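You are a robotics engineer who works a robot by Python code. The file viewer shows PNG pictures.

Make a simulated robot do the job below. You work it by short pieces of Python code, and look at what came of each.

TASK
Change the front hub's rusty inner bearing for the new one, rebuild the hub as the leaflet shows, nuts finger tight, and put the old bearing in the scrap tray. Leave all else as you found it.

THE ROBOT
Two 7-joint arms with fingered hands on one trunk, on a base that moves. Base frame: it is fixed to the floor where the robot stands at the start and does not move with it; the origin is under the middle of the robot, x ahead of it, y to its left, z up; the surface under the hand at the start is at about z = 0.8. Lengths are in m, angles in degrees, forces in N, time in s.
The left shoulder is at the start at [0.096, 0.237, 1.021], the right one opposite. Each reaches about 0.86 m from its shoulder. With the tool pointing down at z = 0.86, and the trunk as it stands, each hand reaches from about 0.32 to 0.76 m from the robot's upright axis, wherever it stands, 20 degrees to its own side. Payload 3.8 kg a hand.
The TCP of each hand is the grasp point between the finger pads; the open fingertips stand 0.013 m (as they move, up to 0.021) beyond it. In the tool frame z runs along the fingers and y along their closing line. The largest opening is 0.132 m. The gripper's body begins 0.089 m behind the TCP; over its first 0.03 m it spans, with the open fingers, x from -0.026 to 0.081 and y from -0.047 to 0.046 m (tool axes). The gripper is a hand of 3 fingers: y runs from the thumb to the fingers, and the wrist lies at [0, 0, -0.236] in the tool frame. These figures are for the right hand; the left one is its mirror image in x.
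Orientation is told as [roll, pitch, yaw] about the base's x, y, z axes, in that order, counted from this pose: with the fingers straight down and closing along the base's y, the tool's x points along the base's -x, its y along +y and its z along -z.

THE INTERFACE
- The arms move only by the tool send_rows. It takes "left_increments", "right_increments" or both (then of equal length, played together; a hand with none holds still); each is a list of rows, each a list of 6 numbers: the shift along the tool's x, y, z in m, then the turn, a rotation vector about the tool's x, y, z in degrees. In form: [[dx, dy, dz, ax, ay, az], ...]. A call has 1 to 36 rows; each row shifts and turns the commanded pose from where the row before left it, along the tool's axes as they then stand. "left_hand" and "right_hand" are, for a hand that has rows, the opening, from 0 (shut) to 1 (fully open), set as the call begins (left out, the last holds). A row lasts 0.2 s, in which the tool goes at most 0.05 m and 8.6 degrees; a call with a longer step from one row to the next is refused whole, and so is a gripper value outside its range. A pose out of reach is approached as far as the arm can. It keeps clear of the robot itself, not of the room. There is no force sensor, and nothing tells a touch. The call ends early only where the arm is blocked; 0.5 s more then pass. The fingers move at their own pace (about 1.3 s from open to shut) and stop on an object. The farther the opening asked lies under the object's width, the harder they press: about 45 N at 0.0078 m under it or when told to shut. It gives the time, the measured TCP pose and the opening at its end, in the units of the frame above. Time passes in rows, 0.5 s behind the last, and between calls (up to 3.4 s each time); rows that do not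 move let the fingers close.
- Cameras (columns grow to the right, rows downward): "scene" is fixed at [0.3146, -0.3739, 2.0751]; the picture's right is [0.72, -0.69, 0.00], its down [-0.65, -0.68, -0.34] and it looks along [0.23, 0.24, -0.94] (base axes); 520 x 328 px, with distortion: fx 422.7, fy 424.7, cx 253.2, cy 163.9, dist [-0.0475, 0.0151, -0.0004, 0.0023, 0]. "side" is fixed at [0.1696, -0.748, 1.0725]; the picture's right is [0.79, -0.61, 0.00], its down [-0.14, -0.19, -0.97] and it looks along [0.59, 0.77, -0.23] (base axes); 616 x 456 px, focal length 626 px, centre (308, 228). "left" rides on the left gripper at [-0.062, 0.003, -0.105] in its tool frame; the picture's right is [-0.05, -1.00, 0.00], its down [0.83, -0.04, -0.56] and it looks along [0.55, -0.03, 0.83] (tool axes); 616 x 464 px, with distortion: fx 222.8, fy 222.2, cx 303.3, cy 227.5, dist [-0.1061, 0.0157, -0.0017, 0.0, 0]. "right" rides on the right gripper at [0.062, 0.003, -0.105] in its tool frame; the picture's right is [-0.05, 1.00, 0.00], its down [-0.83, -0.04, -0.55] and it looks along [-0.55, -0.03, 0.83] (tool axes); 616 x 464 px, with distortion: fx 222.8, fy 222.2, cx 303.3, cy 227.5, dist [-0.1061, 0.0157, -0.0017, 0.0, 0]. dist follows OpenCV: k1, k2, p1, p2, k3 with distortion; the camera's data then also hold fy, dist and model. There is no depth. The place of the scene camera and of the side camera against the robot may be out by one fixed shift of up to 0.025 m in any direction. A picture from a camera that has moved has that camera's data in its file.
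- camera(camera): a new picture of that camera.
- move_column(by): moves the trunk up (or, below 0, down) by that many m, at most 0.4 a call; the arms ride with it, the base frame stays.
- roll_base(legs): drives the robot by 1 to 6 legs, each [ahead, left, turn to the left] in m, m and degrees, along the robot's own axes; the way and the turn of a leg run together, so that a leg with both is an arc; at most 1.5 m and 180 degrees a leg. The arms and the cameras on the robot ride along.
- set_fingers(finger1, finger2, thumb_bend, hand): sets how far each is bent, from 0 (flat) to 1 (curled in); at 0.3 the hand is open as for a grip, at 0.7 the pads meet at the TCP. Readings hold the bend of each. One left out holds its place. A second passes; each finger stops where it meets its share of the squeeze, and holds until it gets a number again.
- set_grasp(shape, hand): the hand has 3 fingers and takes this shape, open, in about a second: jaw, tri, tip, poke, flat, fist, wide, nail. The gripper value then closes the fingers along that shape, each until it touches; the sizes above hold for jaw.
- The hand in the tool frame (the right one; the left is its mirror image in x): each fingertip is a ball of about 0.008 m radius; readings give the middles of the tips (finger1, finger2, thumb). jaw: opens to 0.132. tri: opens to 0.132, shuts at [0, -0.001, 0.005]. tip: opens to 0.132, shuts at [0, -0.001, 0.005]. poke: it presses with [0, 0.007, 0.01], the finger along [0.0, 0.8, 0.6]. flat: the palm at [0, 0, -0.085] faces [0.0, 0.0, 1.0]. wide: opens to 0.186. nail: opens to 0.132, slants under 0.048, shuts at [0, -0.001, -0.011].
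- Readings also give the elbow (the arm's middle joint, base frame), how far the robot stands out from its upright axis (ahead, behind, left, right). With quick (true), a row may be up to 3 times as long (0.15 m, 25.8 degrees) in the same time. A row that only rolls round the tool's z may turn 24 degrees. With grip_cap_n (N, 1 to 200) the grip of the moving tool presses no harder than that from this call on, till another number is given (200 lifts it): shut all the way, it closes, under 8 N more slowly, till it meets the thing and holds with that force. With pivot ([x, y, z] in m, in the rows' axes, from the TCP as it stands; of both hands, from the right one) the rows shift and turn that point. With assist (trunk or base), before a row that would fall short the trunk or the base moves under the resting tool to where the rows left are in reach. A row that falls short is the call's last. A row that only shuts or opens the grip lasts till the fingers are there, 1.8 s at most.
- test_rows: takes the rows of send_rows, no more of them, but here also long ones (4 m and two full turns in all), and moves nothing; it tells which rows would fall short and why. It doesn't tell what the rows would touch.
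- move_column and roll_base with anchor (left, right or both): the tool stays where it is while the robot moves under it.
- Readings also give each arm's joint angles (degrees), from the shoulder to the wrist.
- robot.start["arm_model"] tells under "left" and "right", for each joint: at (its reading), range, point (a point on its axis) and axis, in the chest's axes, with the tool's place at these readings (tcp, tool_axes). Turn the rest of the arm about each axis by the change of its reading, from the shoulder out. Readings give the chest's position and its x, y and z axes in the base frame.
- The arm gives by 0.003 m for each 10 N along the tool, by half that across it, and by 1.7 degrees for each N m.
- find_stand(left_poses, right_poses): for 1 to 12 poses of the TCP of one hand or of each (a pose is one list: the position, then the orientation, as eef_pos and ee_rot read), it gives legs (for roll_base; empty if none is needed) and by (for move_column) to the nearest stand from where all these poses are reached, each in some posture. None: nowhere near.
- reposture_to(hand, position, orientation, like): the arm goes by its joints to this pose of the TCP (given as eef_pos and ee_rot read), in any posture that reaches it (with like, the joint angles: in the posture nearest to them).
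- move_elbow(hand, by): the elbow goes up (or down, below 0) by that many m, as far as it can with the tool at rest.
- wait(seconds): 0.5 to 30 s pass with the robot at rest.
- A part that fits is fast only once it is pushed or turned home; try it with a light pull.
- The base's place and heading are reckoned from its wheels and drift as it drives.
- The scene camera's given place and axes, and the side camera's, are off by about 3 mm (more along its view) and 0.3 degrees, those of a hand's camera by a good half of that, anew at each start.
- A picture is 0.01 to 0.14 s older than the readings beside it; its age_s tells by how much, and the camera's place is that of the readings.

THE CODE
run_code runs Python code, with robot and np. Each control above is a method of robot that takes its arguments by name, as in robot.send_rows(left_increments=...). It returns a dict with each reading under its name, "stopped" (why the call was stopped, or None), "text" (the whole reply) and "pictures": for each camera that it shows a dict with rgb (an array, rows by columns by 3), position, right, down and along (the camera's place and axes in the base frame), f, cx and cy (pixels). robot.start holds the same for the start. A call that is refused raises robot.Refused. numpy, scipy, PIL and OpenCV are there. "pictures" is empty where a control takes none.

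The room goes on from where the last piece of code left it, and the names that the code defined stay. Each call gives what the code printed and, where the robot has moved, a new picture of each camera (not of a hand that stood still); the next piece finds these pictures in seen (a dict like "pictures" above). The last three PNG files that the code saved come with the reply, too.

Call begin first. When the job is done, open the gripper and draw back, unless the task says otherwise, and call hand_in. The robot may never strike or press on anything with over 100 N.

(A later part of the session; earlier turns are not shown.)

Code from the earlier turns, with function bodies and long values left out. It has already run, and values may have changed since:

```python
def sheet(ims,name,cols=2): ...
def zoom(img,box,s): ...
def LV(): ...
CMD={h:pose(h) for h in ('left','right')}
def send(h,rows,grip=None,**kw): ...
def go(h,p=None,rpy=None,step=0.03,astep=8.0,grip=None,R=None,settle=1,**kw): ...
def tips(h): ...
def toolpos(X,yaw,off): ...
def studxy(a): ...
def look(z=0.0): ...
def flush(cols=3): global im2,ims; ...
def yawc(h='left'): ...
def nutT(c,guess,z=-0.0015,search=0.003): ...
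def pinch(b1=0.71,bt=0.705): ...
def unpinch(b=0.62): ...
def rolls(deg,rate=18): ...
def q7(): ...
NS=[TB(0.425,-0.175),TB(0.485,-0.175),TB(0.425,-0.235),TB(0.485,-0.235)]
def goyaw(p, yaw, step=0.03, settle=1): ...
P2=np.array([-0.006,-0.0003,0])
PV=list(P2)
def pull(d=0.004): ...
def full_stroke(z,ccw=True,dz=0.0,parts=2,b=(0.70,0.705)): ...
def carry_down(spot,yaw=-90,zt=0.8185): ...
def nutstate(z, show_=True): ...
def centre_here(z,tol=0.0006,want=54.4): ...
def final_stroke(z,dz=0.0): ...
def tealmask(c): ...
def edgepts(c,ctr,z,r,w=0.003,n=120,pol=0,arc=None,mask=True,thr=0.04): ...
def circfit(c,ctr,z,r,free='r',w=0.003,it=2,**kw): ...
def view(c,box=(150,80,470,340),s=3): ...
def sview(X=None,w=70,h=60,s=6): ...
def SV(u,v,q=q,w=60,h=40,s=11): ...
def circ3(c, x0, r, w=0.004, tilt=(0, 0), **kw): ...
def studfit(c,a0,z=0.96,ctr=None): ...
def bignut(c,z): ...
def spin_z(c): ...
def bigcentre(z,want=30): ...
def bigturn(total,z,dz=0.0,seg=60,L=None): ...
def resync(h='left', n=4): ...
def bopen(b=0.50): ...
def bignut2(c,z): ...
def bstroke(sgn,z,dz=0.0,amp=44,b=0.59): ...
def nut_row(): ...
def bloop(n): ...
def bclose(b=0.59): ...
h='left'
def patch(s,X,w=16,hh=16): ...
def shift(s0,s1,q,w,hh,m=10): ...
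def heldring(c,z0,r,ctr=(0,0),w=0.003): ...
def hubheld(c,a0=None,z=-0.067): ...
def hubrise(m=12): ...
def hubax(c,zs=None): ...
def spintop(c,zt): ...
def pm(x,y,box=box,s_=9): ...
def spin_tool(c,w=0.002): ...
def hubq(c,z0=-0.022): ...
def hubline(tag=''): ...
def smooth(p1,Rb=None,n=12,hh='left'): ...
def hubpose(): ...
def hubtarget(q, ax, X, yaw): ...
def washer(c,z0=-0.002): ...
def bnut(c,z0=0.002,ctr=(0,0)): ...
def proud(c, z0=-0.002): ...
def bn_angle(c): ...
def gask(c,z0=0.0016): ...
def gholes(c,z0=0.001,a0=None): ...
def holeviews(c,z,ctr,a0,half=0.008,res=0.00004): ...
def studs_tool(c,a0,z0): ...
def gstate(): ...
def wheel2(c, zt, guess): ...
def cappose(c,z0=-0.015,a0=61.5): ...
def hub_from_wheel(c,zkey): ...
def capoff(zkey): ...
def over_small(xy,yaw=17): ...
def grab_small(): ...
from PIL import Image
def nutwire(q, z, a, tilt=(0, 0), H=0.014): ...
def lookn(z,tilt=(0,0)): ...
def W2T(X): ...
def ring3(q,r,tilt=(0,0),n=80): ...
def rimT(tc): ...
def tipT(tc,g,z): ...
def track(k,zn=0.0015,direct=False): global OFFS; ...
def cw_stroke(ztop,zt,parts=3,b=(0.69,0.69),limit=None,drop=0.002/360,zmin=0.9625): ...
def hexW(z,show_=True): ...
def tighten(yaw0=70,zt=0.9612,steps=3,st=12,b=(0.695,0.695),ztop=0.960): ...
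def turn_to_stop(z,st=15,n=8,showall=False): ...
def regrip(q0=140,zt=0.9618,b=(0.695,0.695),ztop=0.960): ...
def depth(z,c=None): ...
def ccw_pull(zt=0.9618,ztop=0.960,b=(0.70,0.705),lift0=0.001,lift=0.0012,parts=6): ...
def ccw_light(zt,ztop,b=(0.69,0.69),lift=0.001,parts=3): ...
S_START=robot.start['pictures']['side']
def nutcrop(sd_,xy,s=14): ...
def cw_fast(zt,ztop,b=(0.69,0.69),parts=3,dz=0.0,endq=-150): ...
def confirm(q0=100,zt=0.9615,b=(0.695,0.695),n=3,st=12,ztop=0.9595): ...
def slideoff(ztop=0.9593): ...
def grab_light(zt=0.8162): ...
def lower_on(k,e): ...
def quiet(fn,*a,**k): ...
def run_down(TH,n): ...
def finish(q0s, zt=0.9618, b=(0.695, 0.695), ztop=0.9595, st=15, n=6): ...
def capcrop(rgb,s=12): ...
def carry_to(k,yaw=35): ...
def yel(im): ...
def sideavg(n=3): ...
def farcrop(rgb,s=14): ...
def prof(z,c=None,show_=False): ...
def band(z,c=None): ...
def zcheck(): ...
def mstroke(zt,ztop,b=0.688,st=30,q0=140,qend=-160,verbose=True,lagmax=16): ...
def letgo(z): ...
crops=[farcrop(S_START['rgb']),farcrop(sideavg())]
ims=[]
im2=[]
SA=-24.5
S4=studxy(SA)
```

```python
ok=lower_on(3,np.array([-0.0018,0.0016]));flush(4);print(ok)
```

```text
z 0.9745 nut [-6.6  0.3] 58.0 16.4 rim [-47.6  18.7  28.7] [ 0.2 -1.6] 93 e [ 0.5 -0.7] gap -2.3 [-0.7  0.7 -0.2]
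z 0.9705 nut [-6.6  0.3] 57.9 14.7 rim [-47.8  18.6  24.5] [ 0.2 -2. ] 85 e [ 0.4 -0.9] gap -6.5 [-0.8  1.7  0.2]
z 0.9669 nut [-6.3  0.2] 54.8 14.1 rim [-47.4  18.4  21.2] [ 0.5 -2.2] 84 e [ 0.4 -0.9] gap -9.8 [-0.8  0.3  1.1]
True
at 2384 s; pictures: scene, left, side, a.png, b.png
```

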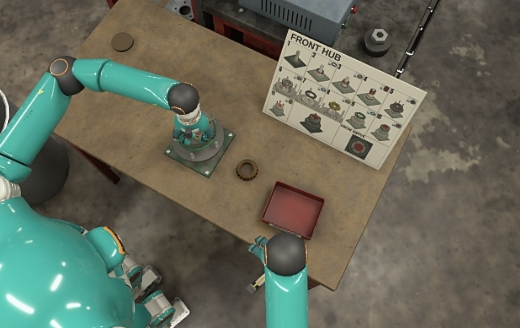

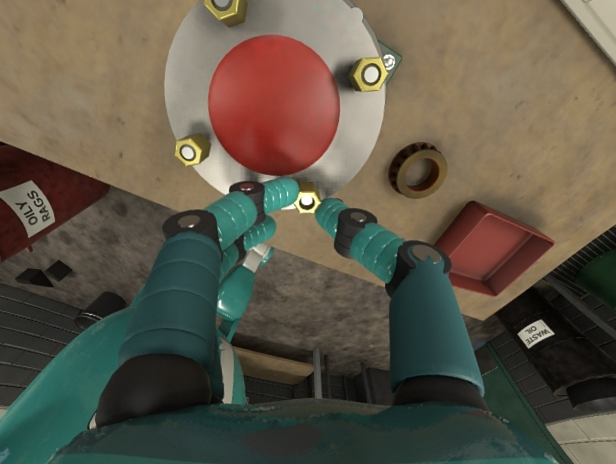

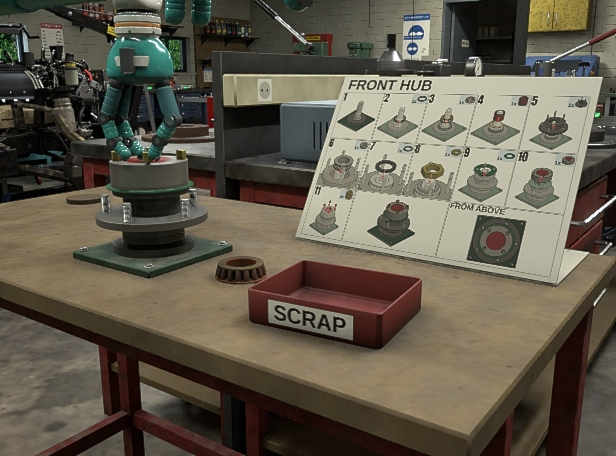

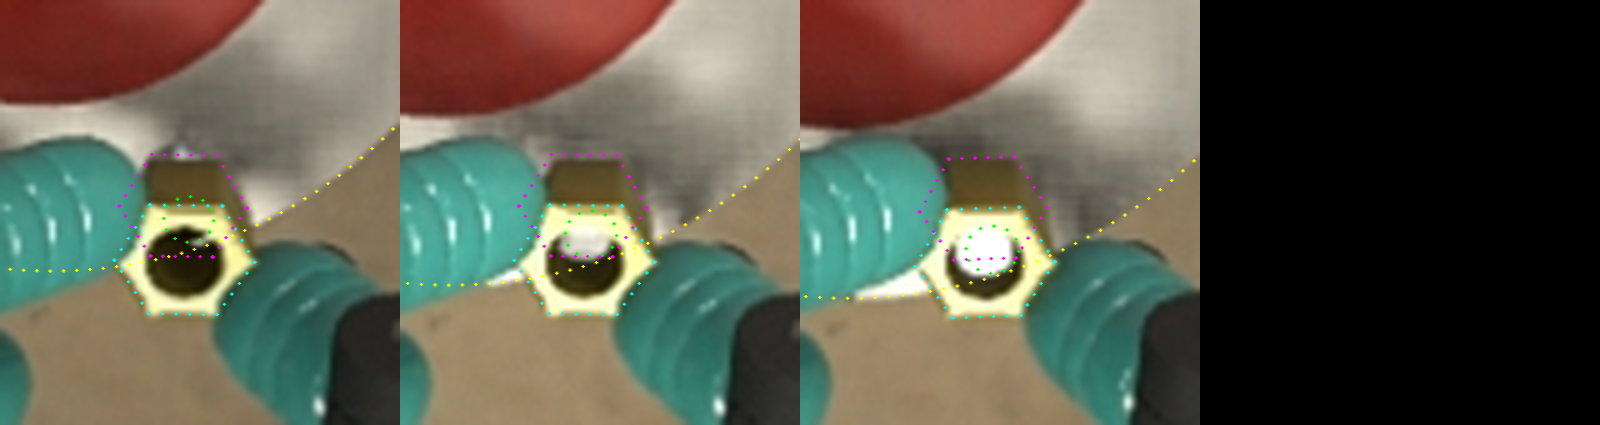

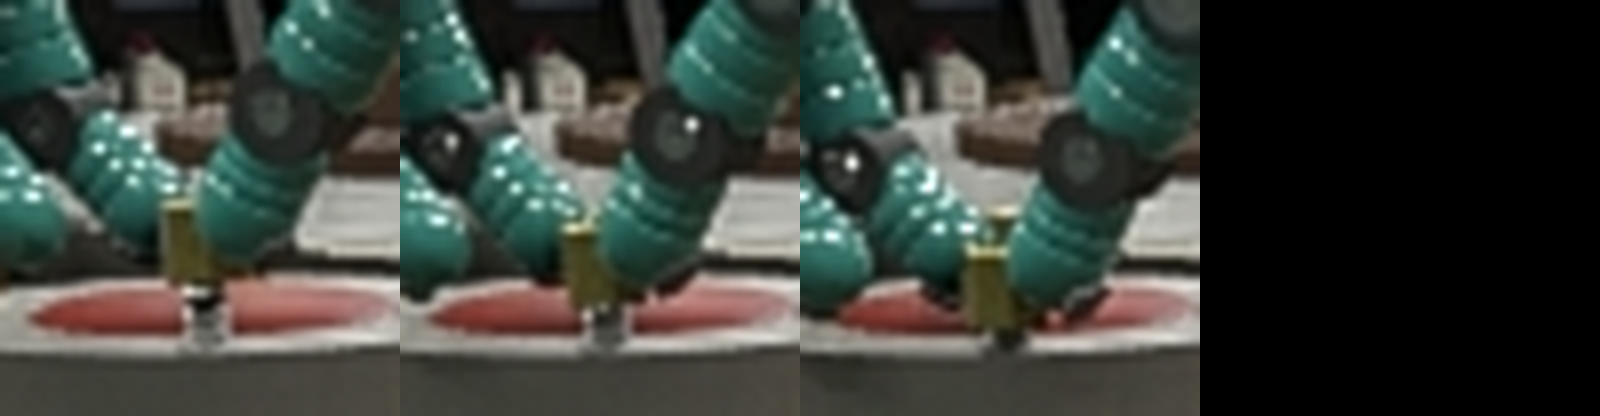

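```python
unpinch(0.66);unpinch(0.62);send(h,[[0]*6],grip_cap_n=20);band(0.003)
TH=0
for k in range(3):
    ztop=0.9635-TH/360*0.00125;zt=max(ztop+0.0008,0.9628)
    r_=mstroke(zt,ztop,st=30,verbose=False,lagmax=25)
    if r_ is None: break
    TH+=r_[0];letgo(r_[2]);print('TH',round(TH));look()
    if r_[1]: break
flush(3)
```

```text
yaw   40.0 z 0.9669 band 2.60 (1.66,4.26) hexW 45.2 tool 54.8 e [-0.6  1.1] sc 14.1 f1 [20.4  5.1] th [-21.9   3.7] err [-1.1 -0.1  0.6]
  yaw  158.7 z 0.9643 band 2.97 (1.05,4.03) hexW 41.2 tool 57.5 e [0.1 0.1] sc 13.0 f1 [20.4  5.1] th [-21.9   3.7] err [-1.4 -0.3  1.9]
  yaw  158.7 z 0.9643 band 2.88 (1.16,4.04) hexW 42.1 tool 56.6 e [0.1 0.2] sc 13.2 f1 [11.5  5.6] th [-11.7   3.9] err [-1.4 -0.2  1.6]
turned 259 lag 10 
  yaw -111.3 z 0.9643 band 2.51 (1.76,4.26) hexW 20.0 tool 48.7 e [ 0.6 -0.4] sc 12.8 f1 [12.2  4.8] th [-16.1   2.8] err [ 0.3 -0.7  0.1]
  yaw -111.3 z 0.9643 band 2.49 (1.82,4.31) hexW 20.6 tool 48.1 e [ 0.5 -0.3] sc 12.7 f1 [21.5  4.8] th [-22.5   4.1] err [ 0.2 -0.6  0.1]
TH 259
-111.3 (array([ 0.2, -0.6,  0.1]), array([ 0. , -0.2,  0.2])) [[-0.0122, 0.0215, 0.0048], [0.0122, 0.0246, 0.0046], [-0.0004, -0.0225, 0.0041]] 0.0299
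  yaw  195.5 z 0.9634 band 2.57 (1.84,4.41) hexW 20.8 tool 54.7 e [-0.4 -0.6] sc 11.0 f1 [21.5  4.8] th [-22.5   4.1] err [-0.8  0.4  0.7]
  yaw  195.5 z 0.9634 band 2.58 (1.98,4.57) hexW 20.7 tool 54.8 e [-0.1 -0.8] sc 10.9 f1 [12.2  4.4] th [-12.5   1.8] err [-0.3  1.3 -0.6]
turned 322 lag 8 
  yaw -134.5 z 0.9634 band 1.84 (2.38,4.23) hexW 59.5 tool 46.0 e [ 0.  -0.2] sc 11.4 f1 [12.8  4.9] th [-14.9   5.2] err [-1.3  0.2  0. ]
  yaw -134.5 z 0.9634 band 1.85 (2.38,4.24) hexW 58.7 tool 46.8 e [ 0.  -0.2] sc 11.2 f1 [21.2  5.4] th [-22.    4.1] err [-1.3  0.2  0. ]
TH 582
-134.5 (array([-1.3,  0.2,  0. ]), array([ 0.1, -0.2,  0.1])) [[-0.0123, 0.0212, 0.0054], [0.0122, 0.0246, 0.0046], [0.0003, -0.022, 0.0041]] 0.0305
  yaw  172.2 z 0.9628 band 1.81 (2.55,4.36) hexW 55.8 tool 56.4 e [0.7 0. ] sc 12.7 f1 [21.2  5.4] th [-22.    4.1] err [-0.6  0.2  1.7]
  yaw  172.2 z 0.9628 band 1.80 (2.57,4.37) hexW 57.8 tool 54.4 e [0.7 0.8] sc 12.9 f1 [11.9  5.3] th [-12.3   4.3] err [0.4 2.5 1.4]
turned 289 lag 9 
  yaw -127.8 z 0.9628 band 1.46 (2.83,4.29) hexW 6.8 tool 45.4 e [-0.4  1.2] sc 11.6 f1 [14.1  6.4] th [-14.6   4.6] err [-0.2  0.7  0.6]
  yaw -127.8 z 0.9628 band 1.36 (2.87,4.23) hexW 6.3 tool 45.9 e [-0.3  1.1] sc 11.2 f1 [20.5  5.7] th [-21.9   3.6] err [-0.3  0.6  0.6]
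TH 870
-127.8 (array([-0.3,  0.6,  0.6]), array([ 0. , -0.1,  0.1])) [[-0.0123, 0.0205, 0.0057], [0.0122, 0.0246, 0.0046], [0.0, -0.0219, 0.0036]] 0.0304
at 2446 s; pictures: scene, left, side, a.png, b.png
```

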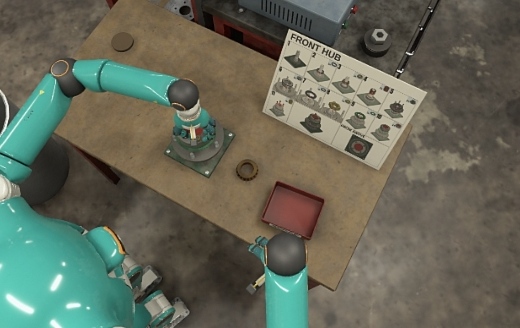

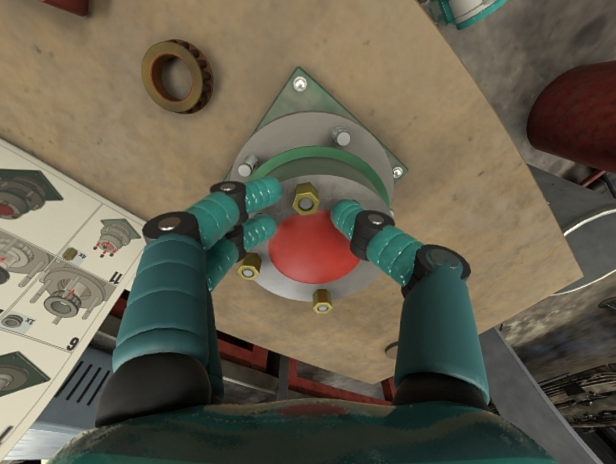

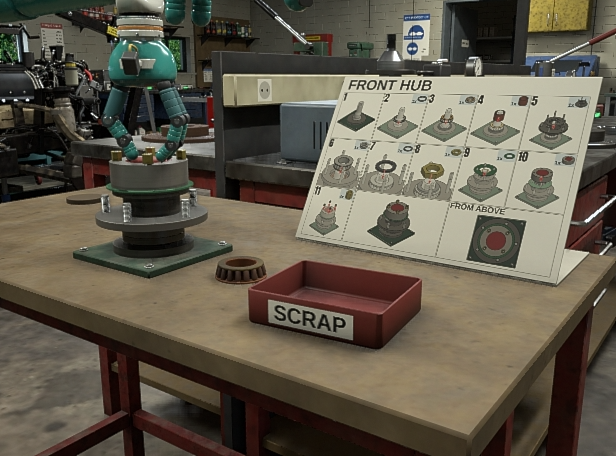

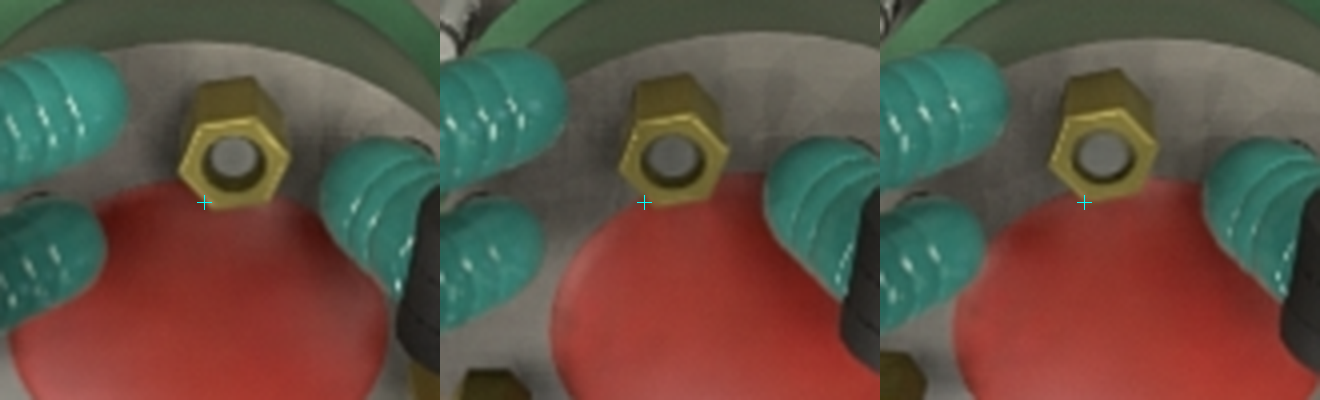

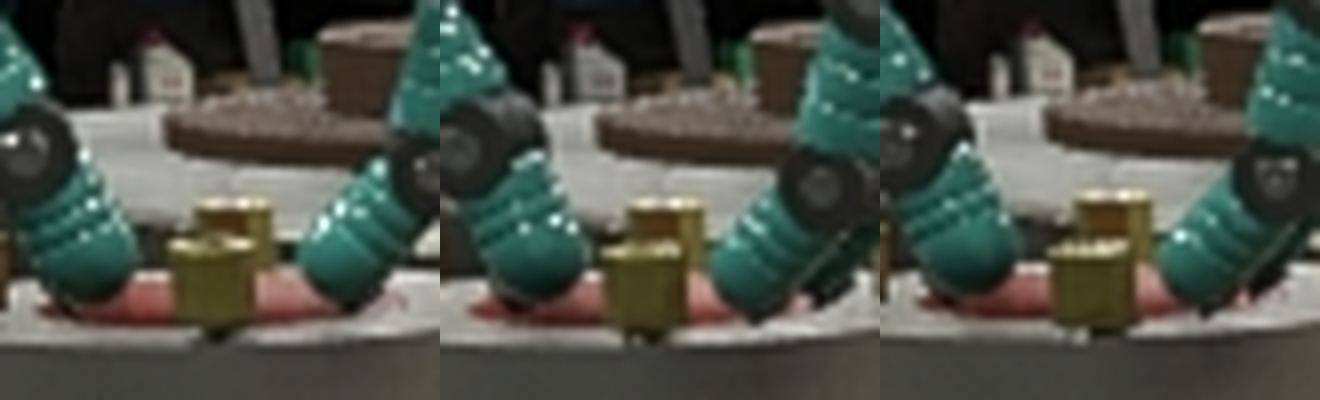

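```python
r_=mstroke(0.9622,0.9600,st=15,q0=110,qend=-20,lagmax=18,b=0.69);TH+=r_[0];letgo(r_[2]);print(TH)
r_=mstroke(0.9620,0.9596,st=12,q0=110,qend=-20,lagmax=18,b=0.69);TH+=r_[0];letgo(r_[2]);print(TH)
```

```text
yaw  119.2 z 0.9622 band 1.27 (3.04,4.32) hexW 5.5 tool 53.7 e [0. 0.] sc 14.9 f1 [20.5  5.7] th [-21.9   3.6] err [-0.9  0.7  1.9]
  yaw  119.2 z 0.9622 band 1.15 (3.01,4.16) hexW 2.7 tool 56.5 e [0.2 0.5] sc 13.1 f1 [10.9  5.2] th [-11.1   4.3] err [-1.   1.5 -0.1]
  yaw  104.2 z 0.9622 band 1.36 (3.01,4.37) hexW 48.2 tool 56.0 e [0.2 0. ] sc 12.9 f1 [10.9  5.2] th [-11.8   4.1] err [ 0.   1.6 -0.3]
  yaw   89.2 z 0.9622 band 1.33 (2.90,4.24) hexW 36.6 tool 52.6 e [-0.1 -0. ] sc 12.8 f1 [11.3  6.2] th [-12.7   5.3] err [-1.1  0.9 -0.1]
  yaw   74.2 z 0.9622 band 1.22 (2.90,4.12) hexW 21.2 tool 53.0 e [-1.  -0.6] sc 11.8 f1 [9.9 7.1] th [-13.7   5.7] err [-1.1  1.9  1.3]
  yaw   59.2 z 0.9622 band 1.26 (3.02,4.28) hexW 8.8 tool 50.4 e [-0.7 -0. ] sc 13.5 f1 [11.2  5.7] th [-12.3   5.2] err [-2.4  0.4  1.5]
  yaw   44.2 z 0.9622 band 1.18 (3.11,4.30) hexW 52.6 tool 51.6 e [-0.6  0.2] sc 14.1 f1 [11.2  5.7] th [-12.3   5.2] err [-1.9 -0.6  0.9]
  yaw   29.2 z 0.9622 band 1.13 (3.05,4.17) hexW 35.8 tool 53.4 e [-0.4  0.5] sc 13.8 f1 [11.2  5.7] th [-11.2   5.3] err [-0.4  1.   0.9]
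  yaw   14.2 z 0.9622 band 1.06 (3.07,4.13) hexW 21.1 tool 53.1 e [-0.3  0.6] sc 13.6 f1 [11.2  5.7] th [-11.2   5.3] err [-1.5  0.7 -0.4]
turned 104 lag 3 
  yaw   14.2 z 0.9622 band 1.17 (3.02,4.19) hexW 20.4 tool 53.8 e [-0.5  0.6] sc 14.9 f1 [12.5  5.1] th [-14.8   3.7] err [-1.6  0.6 -0.4]
  yaw   14.2 z 0.9622 band 1.19 (3.02,4.21) hexW 20.0 tool 54.2 e [-0.5  0.6] sc 14.6 f1 [21.4  4.9] th [-22.2   3.8] err [-1.6  0.6 -0.4]
974.7999999999982
  yaw  136.2 z 0.9620 band 1.19 (2.93,4.12) hexW 21.2 tool 55.0 e [-0.2  0.4] sc 13.7 f1 [21.4  4.9] th [-22.2   3.8] err [0.3 0.4 0.5]
  yaw  136.2 z 0.9620 band 1.19 (3.05,4.24) hexW 18.0 tool 58.2 e [-0.5  0.2] sc 13.2 f1 [11.2  5.2] th [-11.5   4.1] err [0.1 0.1 0.9]
  yaw  124.2 z 0.9620 band 1.15 (3.13,4.28) hexW 4.1 tool 0.1 e [-0.3  0.3] sc 14.3 f1 [11.9  5.8] th [-11.5   4.1] err [ 0.1 -0.3  0.1]
  yaw  112.2 z 0.9620 band 1.22 (3.11,4.33) hexW 58.4 tool 53.8 e [0.1 0.4] sc 15.0 f1 [11.3  7.1] th [-12.    5.3] err [-0.7  0.4  1.2]
  yaw  100.2 z 0.9620 band 1.22 (3.18,4.40) hexW 45.6 tool 54.6 e [0.3 0.5] sc 13.3 f1 [11.3  7.1] th [-11.4   3.8] err [-1.6 -1.   0.5]
  yaw   88.2 z 0.9620 band 1.22 (3.12,4.34) hexW 32.9 tool 55.3 e [0.4 0.8] sc 11.3 f1 [11.1  7.3] th [-11.4   3.8] err [ 0.6  0.2 -0.4]
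  yaw   76.2 z 0.9620 band 1.18 (3.07,4.25) hexW 22.8 tool 53.4 e [0.4 0.7] sc 11.3 f1 [11.1  7.3] th [-11.4   3.8] err [-1.  -0.   0.1]
  yaw   64.2 z 0.9620 band 1.15 (3.18,4.33) hexW 14.7 tool 49.5 e [0.3 1.1] sc 13.4 f1 [11.1  7.3] th [-11.4   3.8] err [-0.1 -0.1 -0.1]
  yaw   52.2 z 0.9620 band 1.22 (3.14,4.36) hexW 7.6 tool 44.6 e [0.2 0.9] sc 13.9 f1 [11.1  7.3] th [-11.4   3.8] err [-1.9 -0.4  1.1]
  yaw   40.2 z 0.9620 band 0.91 (3.31,4.21) hexW 59.5 tool 40.7 e [0.4 0.8] sc 13.0 f1 [10.9  4.8] th [-12.1   5.2] err [-0.4  0.4  0.2]
  yaw   28.2 z 0.9620 band 1.09 (3.25,4.34) hexW 1.6 tool 26.6 e [1.2 1. ] sc 9.6 f1 [8.5 6.5] th [-9.9  2.6] err [0.8 0.3 1. ]
turned 80 lag 32 STOP
  yaw   28.2 z 0.9620 band 1.01 (3.27,4.28) hexW 59.1 tool 29.1 e [0.4 0.2] sc 14.3 f1 [13.2  6. ] th [-14.1   5.4] err [-1.  -0.1  0.4]
  yaw   28.2 z 0.9620 band 0.85 (3.32,4.17) hexW 59.2 tool 29.0 e [0.4 0.3] sc 12.8 f1 [21.3  4.7] th [-23.4   3.4] err [-0.9 -0.2  0.6]
1054.3999999999978
at 2479 s; pictures: scene, left, side
```

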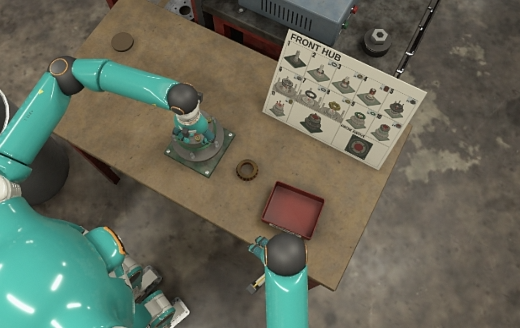

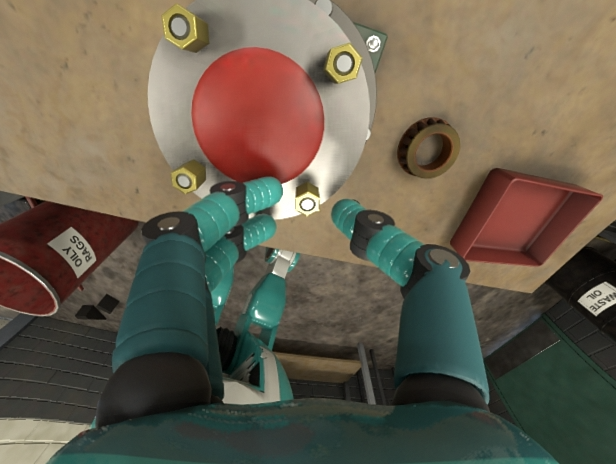

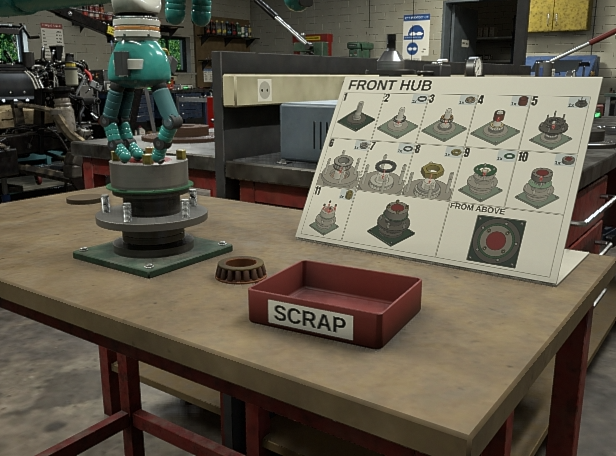

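```python
def nip(q0,zt=0.9616,b=0.695,maxn=5):
    for it in range(maxn):
        r_=quiet(mstroke,zt,0.9594,st=7,q0=q0,qend=q0-90,lagmax=14,b=b)
        if r_ is None: print('lost');return
        w,a=quiet(letgo,r_[2]);print('  nip: turned',round(r_[0]),'stop',r_[1],'band',round(w,2),'hexW',round(a,1),'yaw',round(yawc()))
        if r_[1] and r_[0]<5: return a
nip(75)
```

```text
nip: turned -6 stop True band 1.23 hexW 58.5 yaw 98
at 2491 s; pictures: scene, left, side
```

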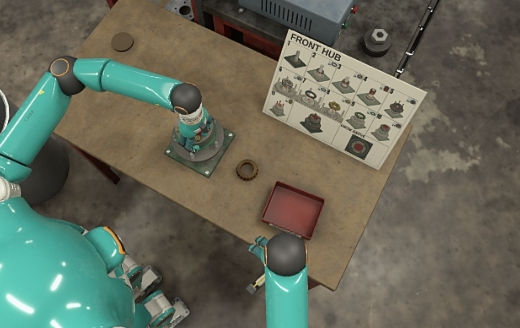

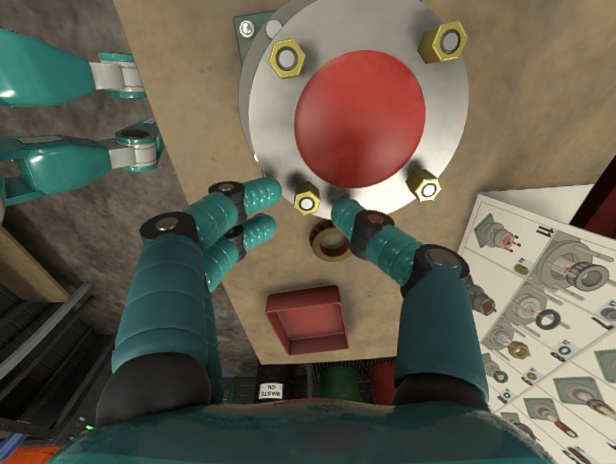

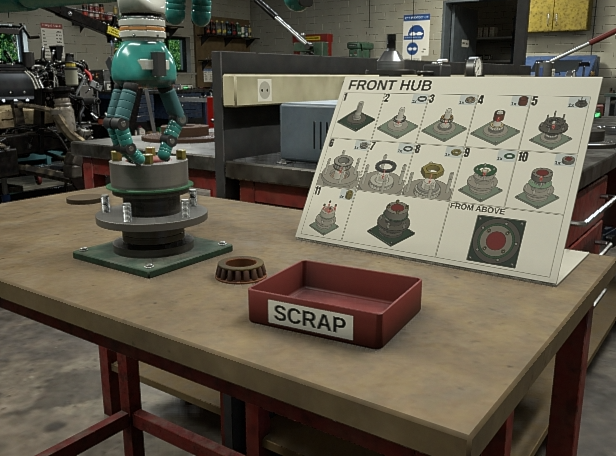

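```python
r_=mstroke(0.9614,0.9594,st=7,q0=45,qend=-60,lagmax=22,b=0.695);letgo(r_[2])
def goto_nut(k,rel=225):
    p=CMD[h][0];unpinch();go(h,[p[0],p[1],0.985],step=0.008,settle=0)
    yaw=(SA+90*k+rel+125)%360-125
    if yaw>200: yaw=200
    goyaw(toolpos([*S4[k],0.985],yaw,P2),yaw,step=0.025,settle=1)
    go(h,toolpos([*S4[k],0.972],yaw,P2),step=0.007,settle=1)
    if not quiet(centre_here,0.0126): return False
    p=CMD[h][0];go(h,[p[0],p[1],0.9645],step=0.004,settle=1);quiet(centre_here,0.005);band(0.005);zcheck();return True
if goto_nut(0,205):
    r_=mstroke(0.9614,0.9594,st=7,q0=min(q7(),139),qend=-60,lagmax=22,b=0.695);letgo(r_[2])
```

```text
yaw   53.6 z 0.9614 band 1.01 (3.23,4.24) hexW 59.5 tool 54.1 e [-0.5 -0.3] sc 14.2 f1 [21.9  4.6] th [-21.5   4.4] err [-1.6 -2.4  0.5]
  yaw   53.6 z 0.9614 band 1.17 (3.16,4.33) hexW 1.8 tool 51.8 e [-0.6  0.1] sc 13.7 f1 [11.6  5.6] th [-11.1   4.1] err [-1.4 -2.8  0.4]
  yaw   46.6 z 0.9614 band 1.19 (3.15,4.34) hexW 59.5 tool 47.1 e [-0.1  0.3] sc 14.0 f1 [11.6  5.6] th [-11.1   4.1] err [-1.2 -2.5  0.3]
  yaw   39.6 z 0.9614 band 0.91 (3.27,4.18) hexW 55.1 tool 44.5 e [0.2 0.3] sc 13.4 f1 [11.6  5.6] th [-11.9   4.6] err [-1.5 -0.6  1.3]
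  yaw   32.6 z 0.9614 band 1.02 (3.27,4.29) hexW 52.1 tool 40.5 e [ 0. -0.] sc 13.6 f1 [11.6  5.6] th [-12.6   5.4] err [-1.1 -0.7  2. ]
  yaw   25.6 z 0.9614 band 0.94 (3.31,4.25) hexW 49.7 tool 35.9 e [0.1 0. ] sc 11.5 f1 [10.3  5.6] th [-10.6   5.7] err [ 0.3  0.  -0.6]
  yaw   18.6 z 0.9614 band 1.00 (3.28,4.28) hexW 49.6 tool 29.0 e [0.1 0.5] sc 11.4 f1 [10.6  5. ] th [-10.6   5.7] err [ 0.5 -0.5 -0.6]
turned 10 lag 23 STOP
  yaw   18.6 z 0.9614 band 1.17 (3.13,4.30) hexW 50.2 tool 28.4 e [0.  0.2] sc 14.6 f1 [13.2  5.3] th [-14.9   5.6] err [ 0.6 -0.3 -0.3]
  yaw   18.6 z 0.9614 band 1.24 (3.07,4.31) hexW 48.8 tool 29.8 e [-0.7 -0.1] sc 13.5 f1 [21.  5.] th [-22.4   4.6] err [-0.4 -0.6  1.6]
  yaw  163.4 z 0.9645 band 1.15 (3.15,4.30) hexW 48.8 tool 54.6 e [ 0.1 -1.1] sc 13.6 f1 [21.  5.] th [-22.4   4.6] err [-1.4 -0.7  1.1]
  rim z 0.966 cmd 0.9645 [ 0.4 -0.4] 89
  yaw  163.5 z 0.9614 band 1.22 (3.09,4.31) hexW 47.8 tool 55.7 e [-0.   0.1] sc 13.8 f1 [21.  5.] th [-22.4   4.6] err [-0.1  0.1  1.1]
  yaw  163.5 z 0.9614 band 1.17 (3.15,4.32) hexW 47.9 tool 55.6 e [0.1 0.8] sc 12.8 f1 [11.2  6.6] th [-9.8  4.2] err [0.3 0.4 1.3]
  yaw  156.5 z 0.9614 band 1.04 (3.23,4.27) hexW 47.7 tool 48.8 e [0.4 0.9] sc 13.6 f1 [11.9  6.4] th [-9.8  4.2] err [-0.3  0.9  0.7]
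  yaw  149.5 z 0.9614 band 1.14 (3.23,4.37) hexW 46.0 tool 43.5 e [0.7 0.9] sc 13.8 f1 [11.9  6.4] th [-9.8  4.2] err [-0.9  0.6  0.4]
  yaw  142.5 z 0.9614 band 0.86 (3.36,4.22) hexW 38.4 tool 44.1 e [0.8 1.2] sc 13.8 f1 [11.9  6.4] th [-9.8  4.2] err [-0.8  0.9  0.5]
  yaw  135.5 z 0.9614 band 0.87 (3.32,4.19) hexW 37.5 tool 38.0 e [0.9 1.3] sc 14.0 f1 [11.9  6.4] th [-11.2   3.6] err [-0.1  0.7 -0.6]
  yaw  128.5 z 0.9614 band 1.08 (3.21,4.28) hexW 38.8 tool 29.7 e [2.3 1.9] sc 10.5 f1 [9.7 5.1] th [-10.1   3.1] err [-0.8  1.7 -0.3]
turned 9 lag 26 STOP
  yaw  128.5 z 0.9614 band 1.00 (3.33,4.33) hexW 39.0 tool 29.5 e [0.7 0.5] sc 15.2 f1 [14.8  4.6] th [-14.5   4.1] err [-1.8 -1.2 -1.1]
  yaw  128.5 z 0.9614 band 0.86 (3.35,4.21) hexW 39.1 tool 29.4 e [0.8 0.8] sc 13.5 f1 [21.5  5.8] th [-22.3   4.2] err [-1.7 -1.  -1. ]
at 2523 s; pictures: scene, left, side
```

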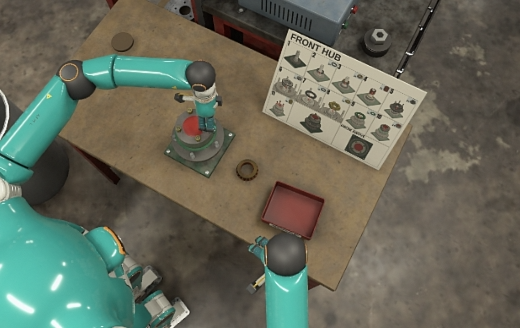

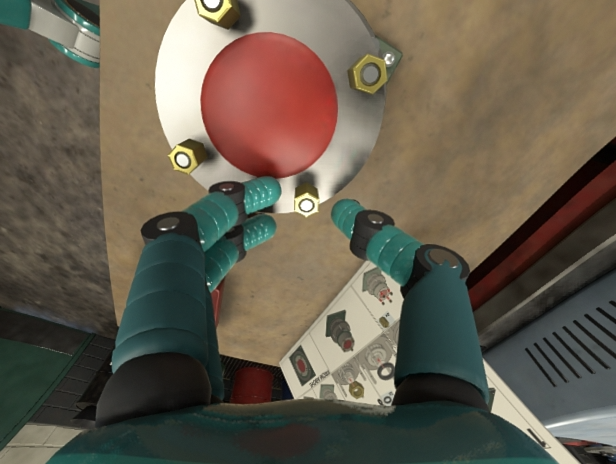

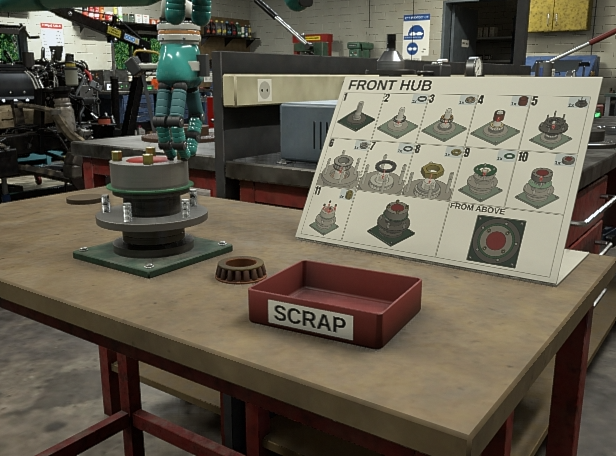

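```python
def nip1(q0,zt=0.9614,b=0.695,st=8,lagmax=22):
    r_=quiet(mstroke,zt,0.9594,st=st,q0=q0,qend=q0-100,lagmax=lagmax,b=b)
    if r_ is None: print('lost');return
    t=tips(h);w,a=quiet(letgo,r_[2]);print('  nip: turned',round(r_[0]),'stop',r_[1],'band',round(w,2),'hexW',round(a,1),'yaw',round(yawc()),'spacing',round((t[0,1]-t[2,1])*1000,1));return a
for it in range(4): nip1(120,zt=0.9610,b=0.695 if it<2 else 0.698)
```

```text
nip: turned 1 stop True band 1.16 hexW 38.5 yaw 123 spacing 23.4
  nip: turned -3 stop True band 0.9 hexW 42.1 yaw 131 spacing 20.9
  nip: turned 4 stop True band 0.88 hexW 39.0 yaw 125 spacing 23.2
  nip: turned 4 stop True band 1.07 hexW 40.4 yaw 122 spacing 17.8
at 2570 s; pictures: scene, left, side
```

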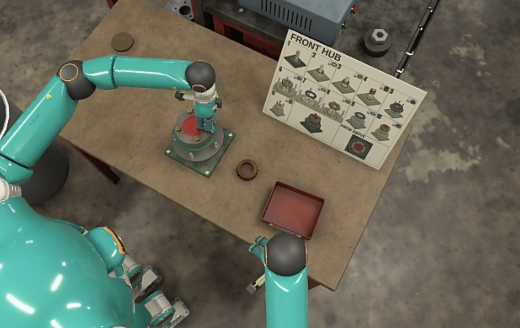

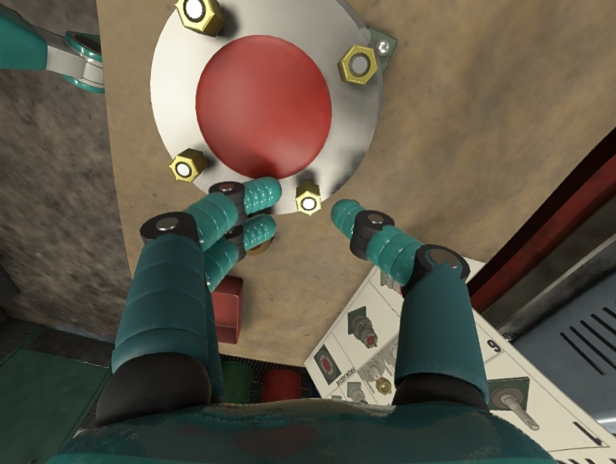

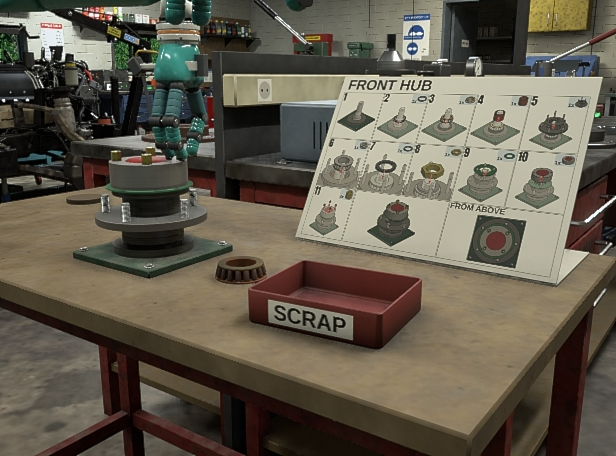

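```python
def second_pass(k,rel,n=5):
    if not goto_nut(k,rel): print('not found');return
    q0=q7();prev=None;still=0
    w,prev=quiet(band,0.005)
    for it in range(n):
        a=nip1(q0,zt=0.9610,b=0.695 if it<2 else 0.697)
        if a is None: break
        d=(prev-a+20)%60-20;prev=a;still=still+1 if d<3.5 else 0
        if still>=2 and it>=2: break
    send(h,[[0,0,-0.003,0,0,0],[0]*6]);band(0.0046)
second_pass(2,195)
```

```text
yaw  -16.5 z 0.9645 band 1.20 (3.10,4.30) hexW 48.6 tool 54.9 e [ 0.3 -0.5] sc 14.3 f1 [20.   4.8] th [-21.7   4.4] err [-1.   0.2  0.7]
  rim z 0.9654 cmd 0.9645 [-0.2  0.7] 91
  nip: turned 10 stop True band 1.26 hexW 44.7 yaw -57 spacing 21.9
  nip: turned 3 stop True band 1.26 hexW 42.5 yaw -53 spacing 19.7
  nip: turned 4 stop True band 1.18 hexW 39.1 yaw -55 spacing 26.2
  yaw  -54.9 z 0.9640 band 1.19 (3.20,4.39) hexW 38.8 tool 26.3 e [-1.9  0.7] sc 10.8 f1 [20.7  5.7] th [-22.2   3.8] err [-0.3  1.1  0. ]
at 2612 s; pictures: scene, left, side
```

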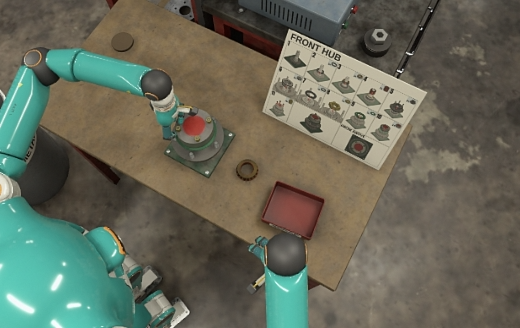

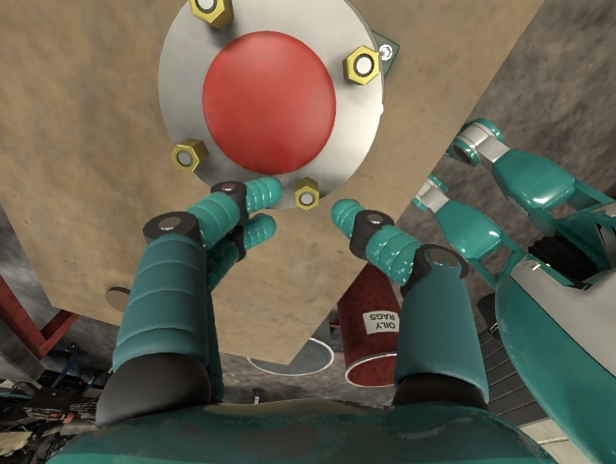

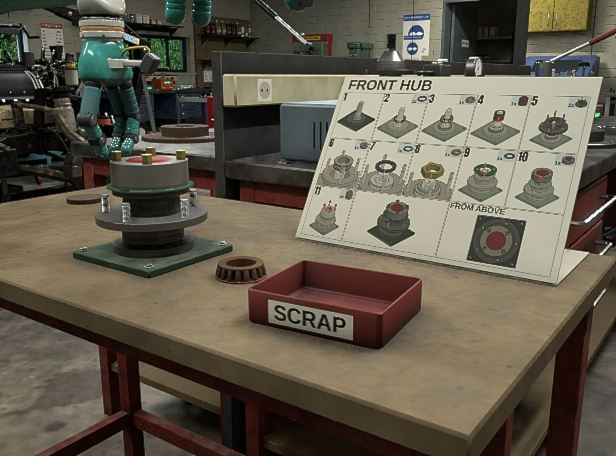

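```python
for it in range(2): nip1(-50,zt=0.9608,b=0.696)
SA=-26;S4=studxy(SA)
second_pass(1,215,n=6)
```

```text
nip: turned -2 stop True band 1.18 hexW 46.5 yaw -53 spacing 19.8
  nip: turned 3 stop True band 1.22 hexW 56.5 yaw -53 spacing 18.8
  yaw  -68.9 z 0.9645 band 1.29 (3.20,4.49) hexW 56.3 tool 54.8 e [ 0.3 -0.1] sc 10.6 f1 [21.   4.4] th [-22.    3.5] err [-2.   0.5 -0.3]
  rim z 0.9647 cmd 0.9645 [0.4 0.5] 116
  nip: turned -15 stop True band 1.31 hexW 26.1 yaw -93 spacing 20.6
  nip: turned 17 stop True band 1.29 hexW 9.8 yaw -80 spacing 22.0
  nip: turned 3 stop True band 1.24 hexW 7.7 yaw -88 spacing 20.7
  nip: turned 4 stop True band 1.2 hexW 6.6 yaw -88 spacing 20.2
  yaw  -88.2 z 0.9640 band 1.18 (3.19,4.37) hexW 6.6 tool 25.2 e [0.3 0.1] sc 10.2 f1 [21.8  5.1] th [-22.3   3.9] err [-0.8  1.5 -1.5]
at 2691 s; pictures: scene, left, side
```

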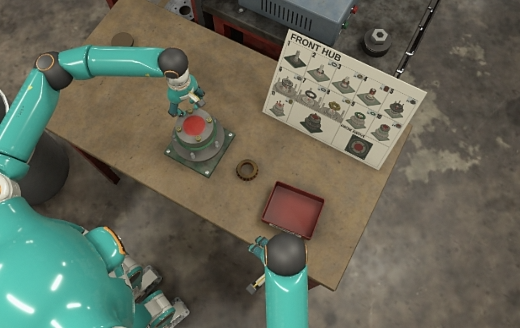

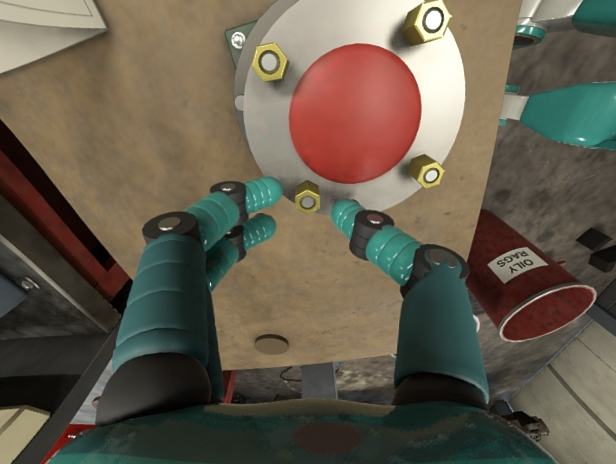

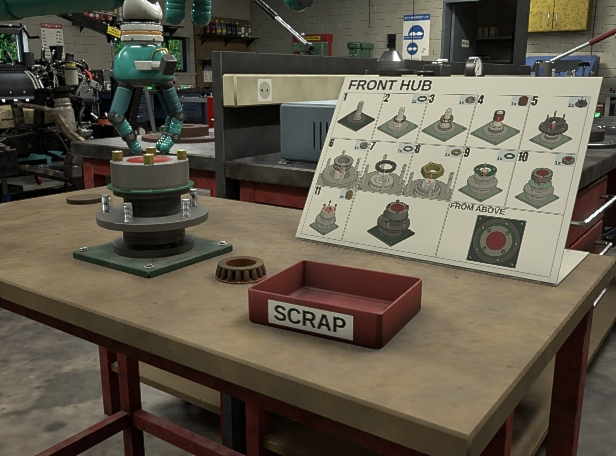

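```python
def zfix(n=2):
    d=[]
    for i in range(n):
        send(h,[[0,0,0.001*(-1)**(i+1),0,0,0],[0]*6]);d.append(quiet(zcheck))
    p,R_=CMD[h];CMD[h]=(p+[0,0,np.mean(d)],R_);print('  zfix',np.round(np.array(d)*1000,1))
def nip2(yaw0,zt=0.9626,b=0.695,st=6,verbose=False):
    p=CMD[h][0]
    c=LV();q,a,s_=nutT(c,P2,p[2]-0.9594,0.006);aw=(180+yawc()-a)%60
    yw=yaw0+((aw+54.4-180-yaw0)+30)%60-30
    send(h,[[0,0,p[2]-0.9648,0,0,0]]+rolls(yw-yawc())+[[0]*6],pivot=PV);quiet(centre_here,0.0054)
    send(h,[[0,0,CMD[h][0][2]-zt,0,0,0],[0]*6],pivot=PV);z=zt-0.9594;quiet(centre_here,z)
    B=(lambda:band(z)) if verbose else (lambda:quiet(band,z))
    w,a_in=B();pinch(0.675,0.675);pinch(b,b);w,a0=B();lag=0;sp=[]
    while q7()-st>-168:
        send(h,rolls(-st)+[[0]*6],pivot=PV);w,a=B();l_=(st-(a0-a)+20)%60-20;a0=a;lag+=l_;t=tips(h);sp.append(round((t[0,1]-t[2,1])*1000,1))
        if lag>15 or len(sp)>12: break
    send(h,[[0,0,-0.003,0,0,0]]*4+[[0]*6]);unpinch();send(h,[[0,0,0.005,0,0,0],[0,0,CMD[h][0][2]-0.9648-0.005,0,0,0],[0]*6])
    w,a=quiet(band,0.0054);d=(a_in-a+30)%60-30
    print(f'  nip2 yaw {yw:.0f}: {a_in:.1f} -> {a:.1f} (gain {d:.1f}) band {w:.2f} lag {lag:.0f} sp',sp);return d,a
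zfix()
for it in range(3): nip2(-75,verbose=it==0)
```

```text
zfix [0.2 0.6]
  yaw  -59.0 z 0.9626 band 1.24 (3.20,4.44) hexW 7.6 tool 53.4 e [ 0.4 -0.5] sc 10.7 f1 [21.8  5.1] th [-22.3   3.9] err [-0.5  0.9 -0.2]
  yaw  -59.0 z 0.9626 band 1.18 (3.24,4.42) hexW 9.3 tool 51.7 e [0.3 0.6] sc 9.5 f1 [11.   6.3] th [-11.    3.6] err [-2.   0.3  0.9]
  yaw  -65.0 z 0.9626 band 1.24 (3.18,4.42) hexW 8.1 tool 46.9 e [0.7 1. ] sc 9.5 f1 [11.   6.3] th [-11.    3.6] err [-2.   0.   0.8]
  yaw  -71.0 z 0.9626 band 1.32 (3.19,4.52) hexW 5.9 tool 43.1 e [1.1 1.1] sc 9.5 f1 [12.2  5.4] th [-11.    3.6] err [-2.  -0.4 -0.3]
  yaw  -77.0 z 0.9626 band 1.29 (3.22,4.51) hexW 59.3 tool 43.7 e [1.1 1.3] sc 9.2 f1 [12.2  5.4] th [-11.    3.6] err [-2.3 -0.1 -0.5]
  yaw  -83.0 z 0.9626 band 1.23 (3.21,4.44) hexW 57.1 tool 39.9 e [1.2 1.1] sc 9.3 f1 [12.2  5.4] th [-11.    3.6] err [-2.6  0.9 -0.6]
  yaw  -89.0 z 0.9626 band 1.17 (3.19,4.36) hexW 56.1 tool 34.9 e [0.8 0.9] sc 9.4 f1 [12.2  5.4] th [-12.   4.] err [-1.6  0.5 -0.2]
  nip2 yaw -59: 7.6 -> 56.6 (gain 11.0) band 1.17 lag 17 sp [np.float64(22.0), np.float64(23.2), np.float64(23.2), np.float64(23.2), np.float64(24.2)]
  nip2 yaw -69: 57.9 -> 57.1 (gain 0.8) band 1.22 lag 21 sp [np.float64(21.6), np.float64(21.5), np.float64(22.6), np.float64(22.7)]
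  nip2 yaw -69: 56.1 -> 56.4 (gain -0.3) band 1.14 lag 17 sp [np.float64(22.5), np.float64(23.1), np.float64(22.2)]
at 2722 s; pictures: scene, side
```

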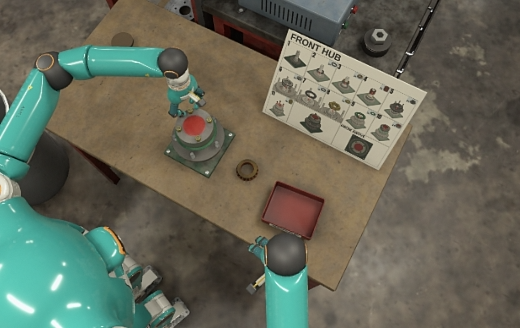

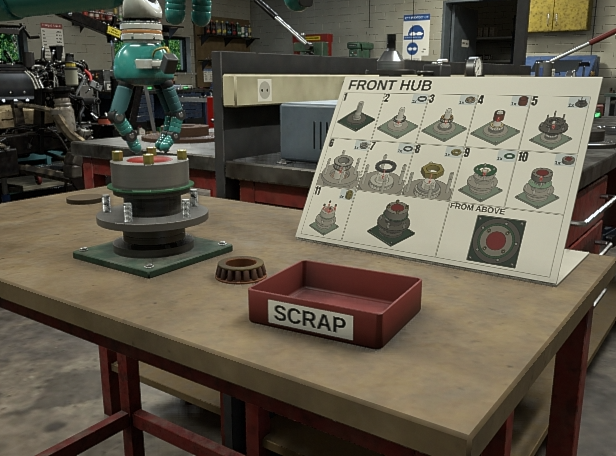

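```python
def pass3(k,rel,rel2,n=7):
    if not goto_nut(k,rel): print('not found');return
    zfix();still=0
    for it in range(n):
        yaw=(SA+90*k+(rel if it%2==0 else rel2)+125)%360-125
        d,a=nip2(min(yaw,175));still=still+1 if d<2.5 else 0
        if still>=2: break
    return a
pass3(2,190,170)
pass3(3,175,200)
```

```text
yaw   -8.0 z 0.9645 band 0.87 (3.29,4.16) hexW 58.0 tool 54.0 e [-0.1 -0.2] sc 13.8 f1 [21.3  4.9] th [-23.5   5.2] err [-0.8  1.4  0.2]
  rim z 0.9651 cmd 0.9645 [-0.1 -0.1] 85
  zfix [-0.2  0.9]
  nip2 yaw -8: 58.0 -> 40.4 (gain 17.6) band 1.13 lag 20 sp [np.float64(22.9), np.float64(22.9), np.float64(22.9), np.float64(22.9), np.float64(24.0), np.float64(24.0)]
  nip2 yaw -25: 39.7 -> 38.6 (gain 1.1) band 1.18 lag 15 sp [np.float64(23.6), np.float64(23.7), np.float64(23.7)]
  nip2 yaw -27: 39.3 -> 40.0 (gain -0.7) band 1.19 lag 18 sp [np.float64(20.5), np.float64(21.6), np.float64(21.6)]
  yaw   46.8 z 0.9645 band 1.21 (3.20,4.40) hexW 50.9 tool 55.9 e [-0.5 -0.8] sc 13.6 f1 [20.8  5.4] th [-22.6   3.9] err [-1.7  0.4 -2. ]
  rim z 0.9634 cmd 0.9645 [-1.  -1.6] 89
  zfix [-1.2 -0.1]
  nip2 yaw 45: 51.6 -> 50.1 (gain 1.5) band 1.17 lag 23 sp [np.float64(21.2), np.float64(22.3), np.float64(22.3), np.float64(22.9)]
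  nip2 yaw 105: 48.7 -> 49.5 (gain -0.8) band 1.22 lag 18 sp [np.float64(20.9), np.float64(22.7), np.float64(22.7)]
at 2789 s; pictures: scene, left, side
```

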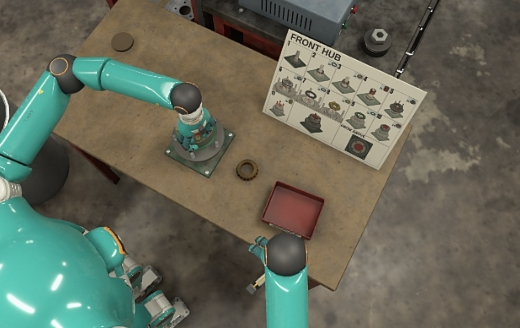

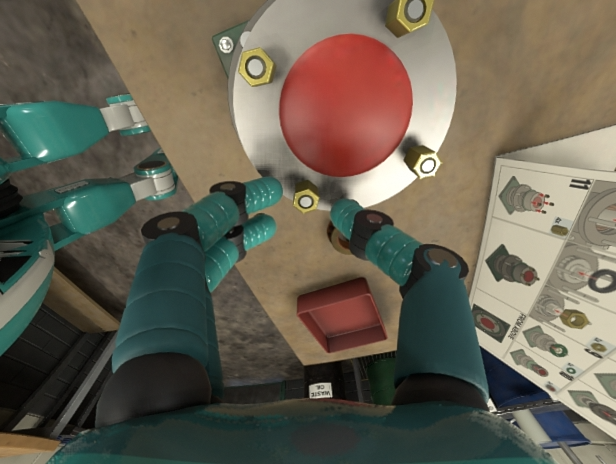

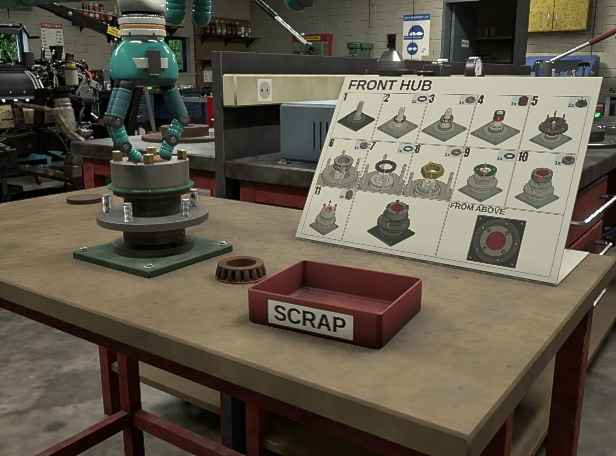

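```python
pass3(0,190,175,n=4)
p=CMD[h][0];go(h,[p[0],p[1],1.0],step=0.01,settle=0)
goyaw([0.54,0.14,1.06],20,step=0.03,settle=2);send(h,[[0]*6]*3,grip=1.0)
cur=sideavg()
sheet([zoom(S_START['rgb'],(66,135,240,282),5),zoom(cur,(66,135,240,282),5)],'a.png',2)
sheet([capcrop(S_START['rgb']),capcrop(cur)],'b.png',1)
c=LV();Image.fromarray(zoom(c['rgb'],(170,20,450,260),4)).save('c.png')
```

```text
yaw  157.9 z 0.9645 band 0.96 (3.31,4.27) hexW 43.6 tool 54.3 e [-0.1  0.2] sc 13.5 f1 [20.5  5.1] th [-22.3   3.8] err [-1.1  0.5 -1.5]
  rim z 0.9637 cmd 0.9645 [-0.1 -1. ] 81
  zfix [-0.6 -0.6]
  nip2 yaw 156: 42.5 -> 38.3 (gain 4.2) band 0.89 lag 18 sp [np.float64(21.5), np.float64(23.5), np.float64(23.5), np.float64(23.5)]
  nip2 yaw 152: 40.6 -> 39.0 (gain 1.6) band 1.18 lag 15 sp [np.float64(22.2), np.float64(22.2), np.float64(22.2)]
  nip2 yaw 153: 41.5 -> 38.0 (gain 3.5) band 1.01 lag 15 sp [np.float64(22.2), np.float64(24.4), np.float64(24.4)]
  nip2 yaw 151: 40.1 -> 38.4 (gain 1.7) band 0.88 lag 21 sp [np.float64(23.2), np.float64(23.2), np.float64(24.4), np.float64(22.6)]
at 2839 s; pictures: scene, left, side, a.png, b.png, c.png
```

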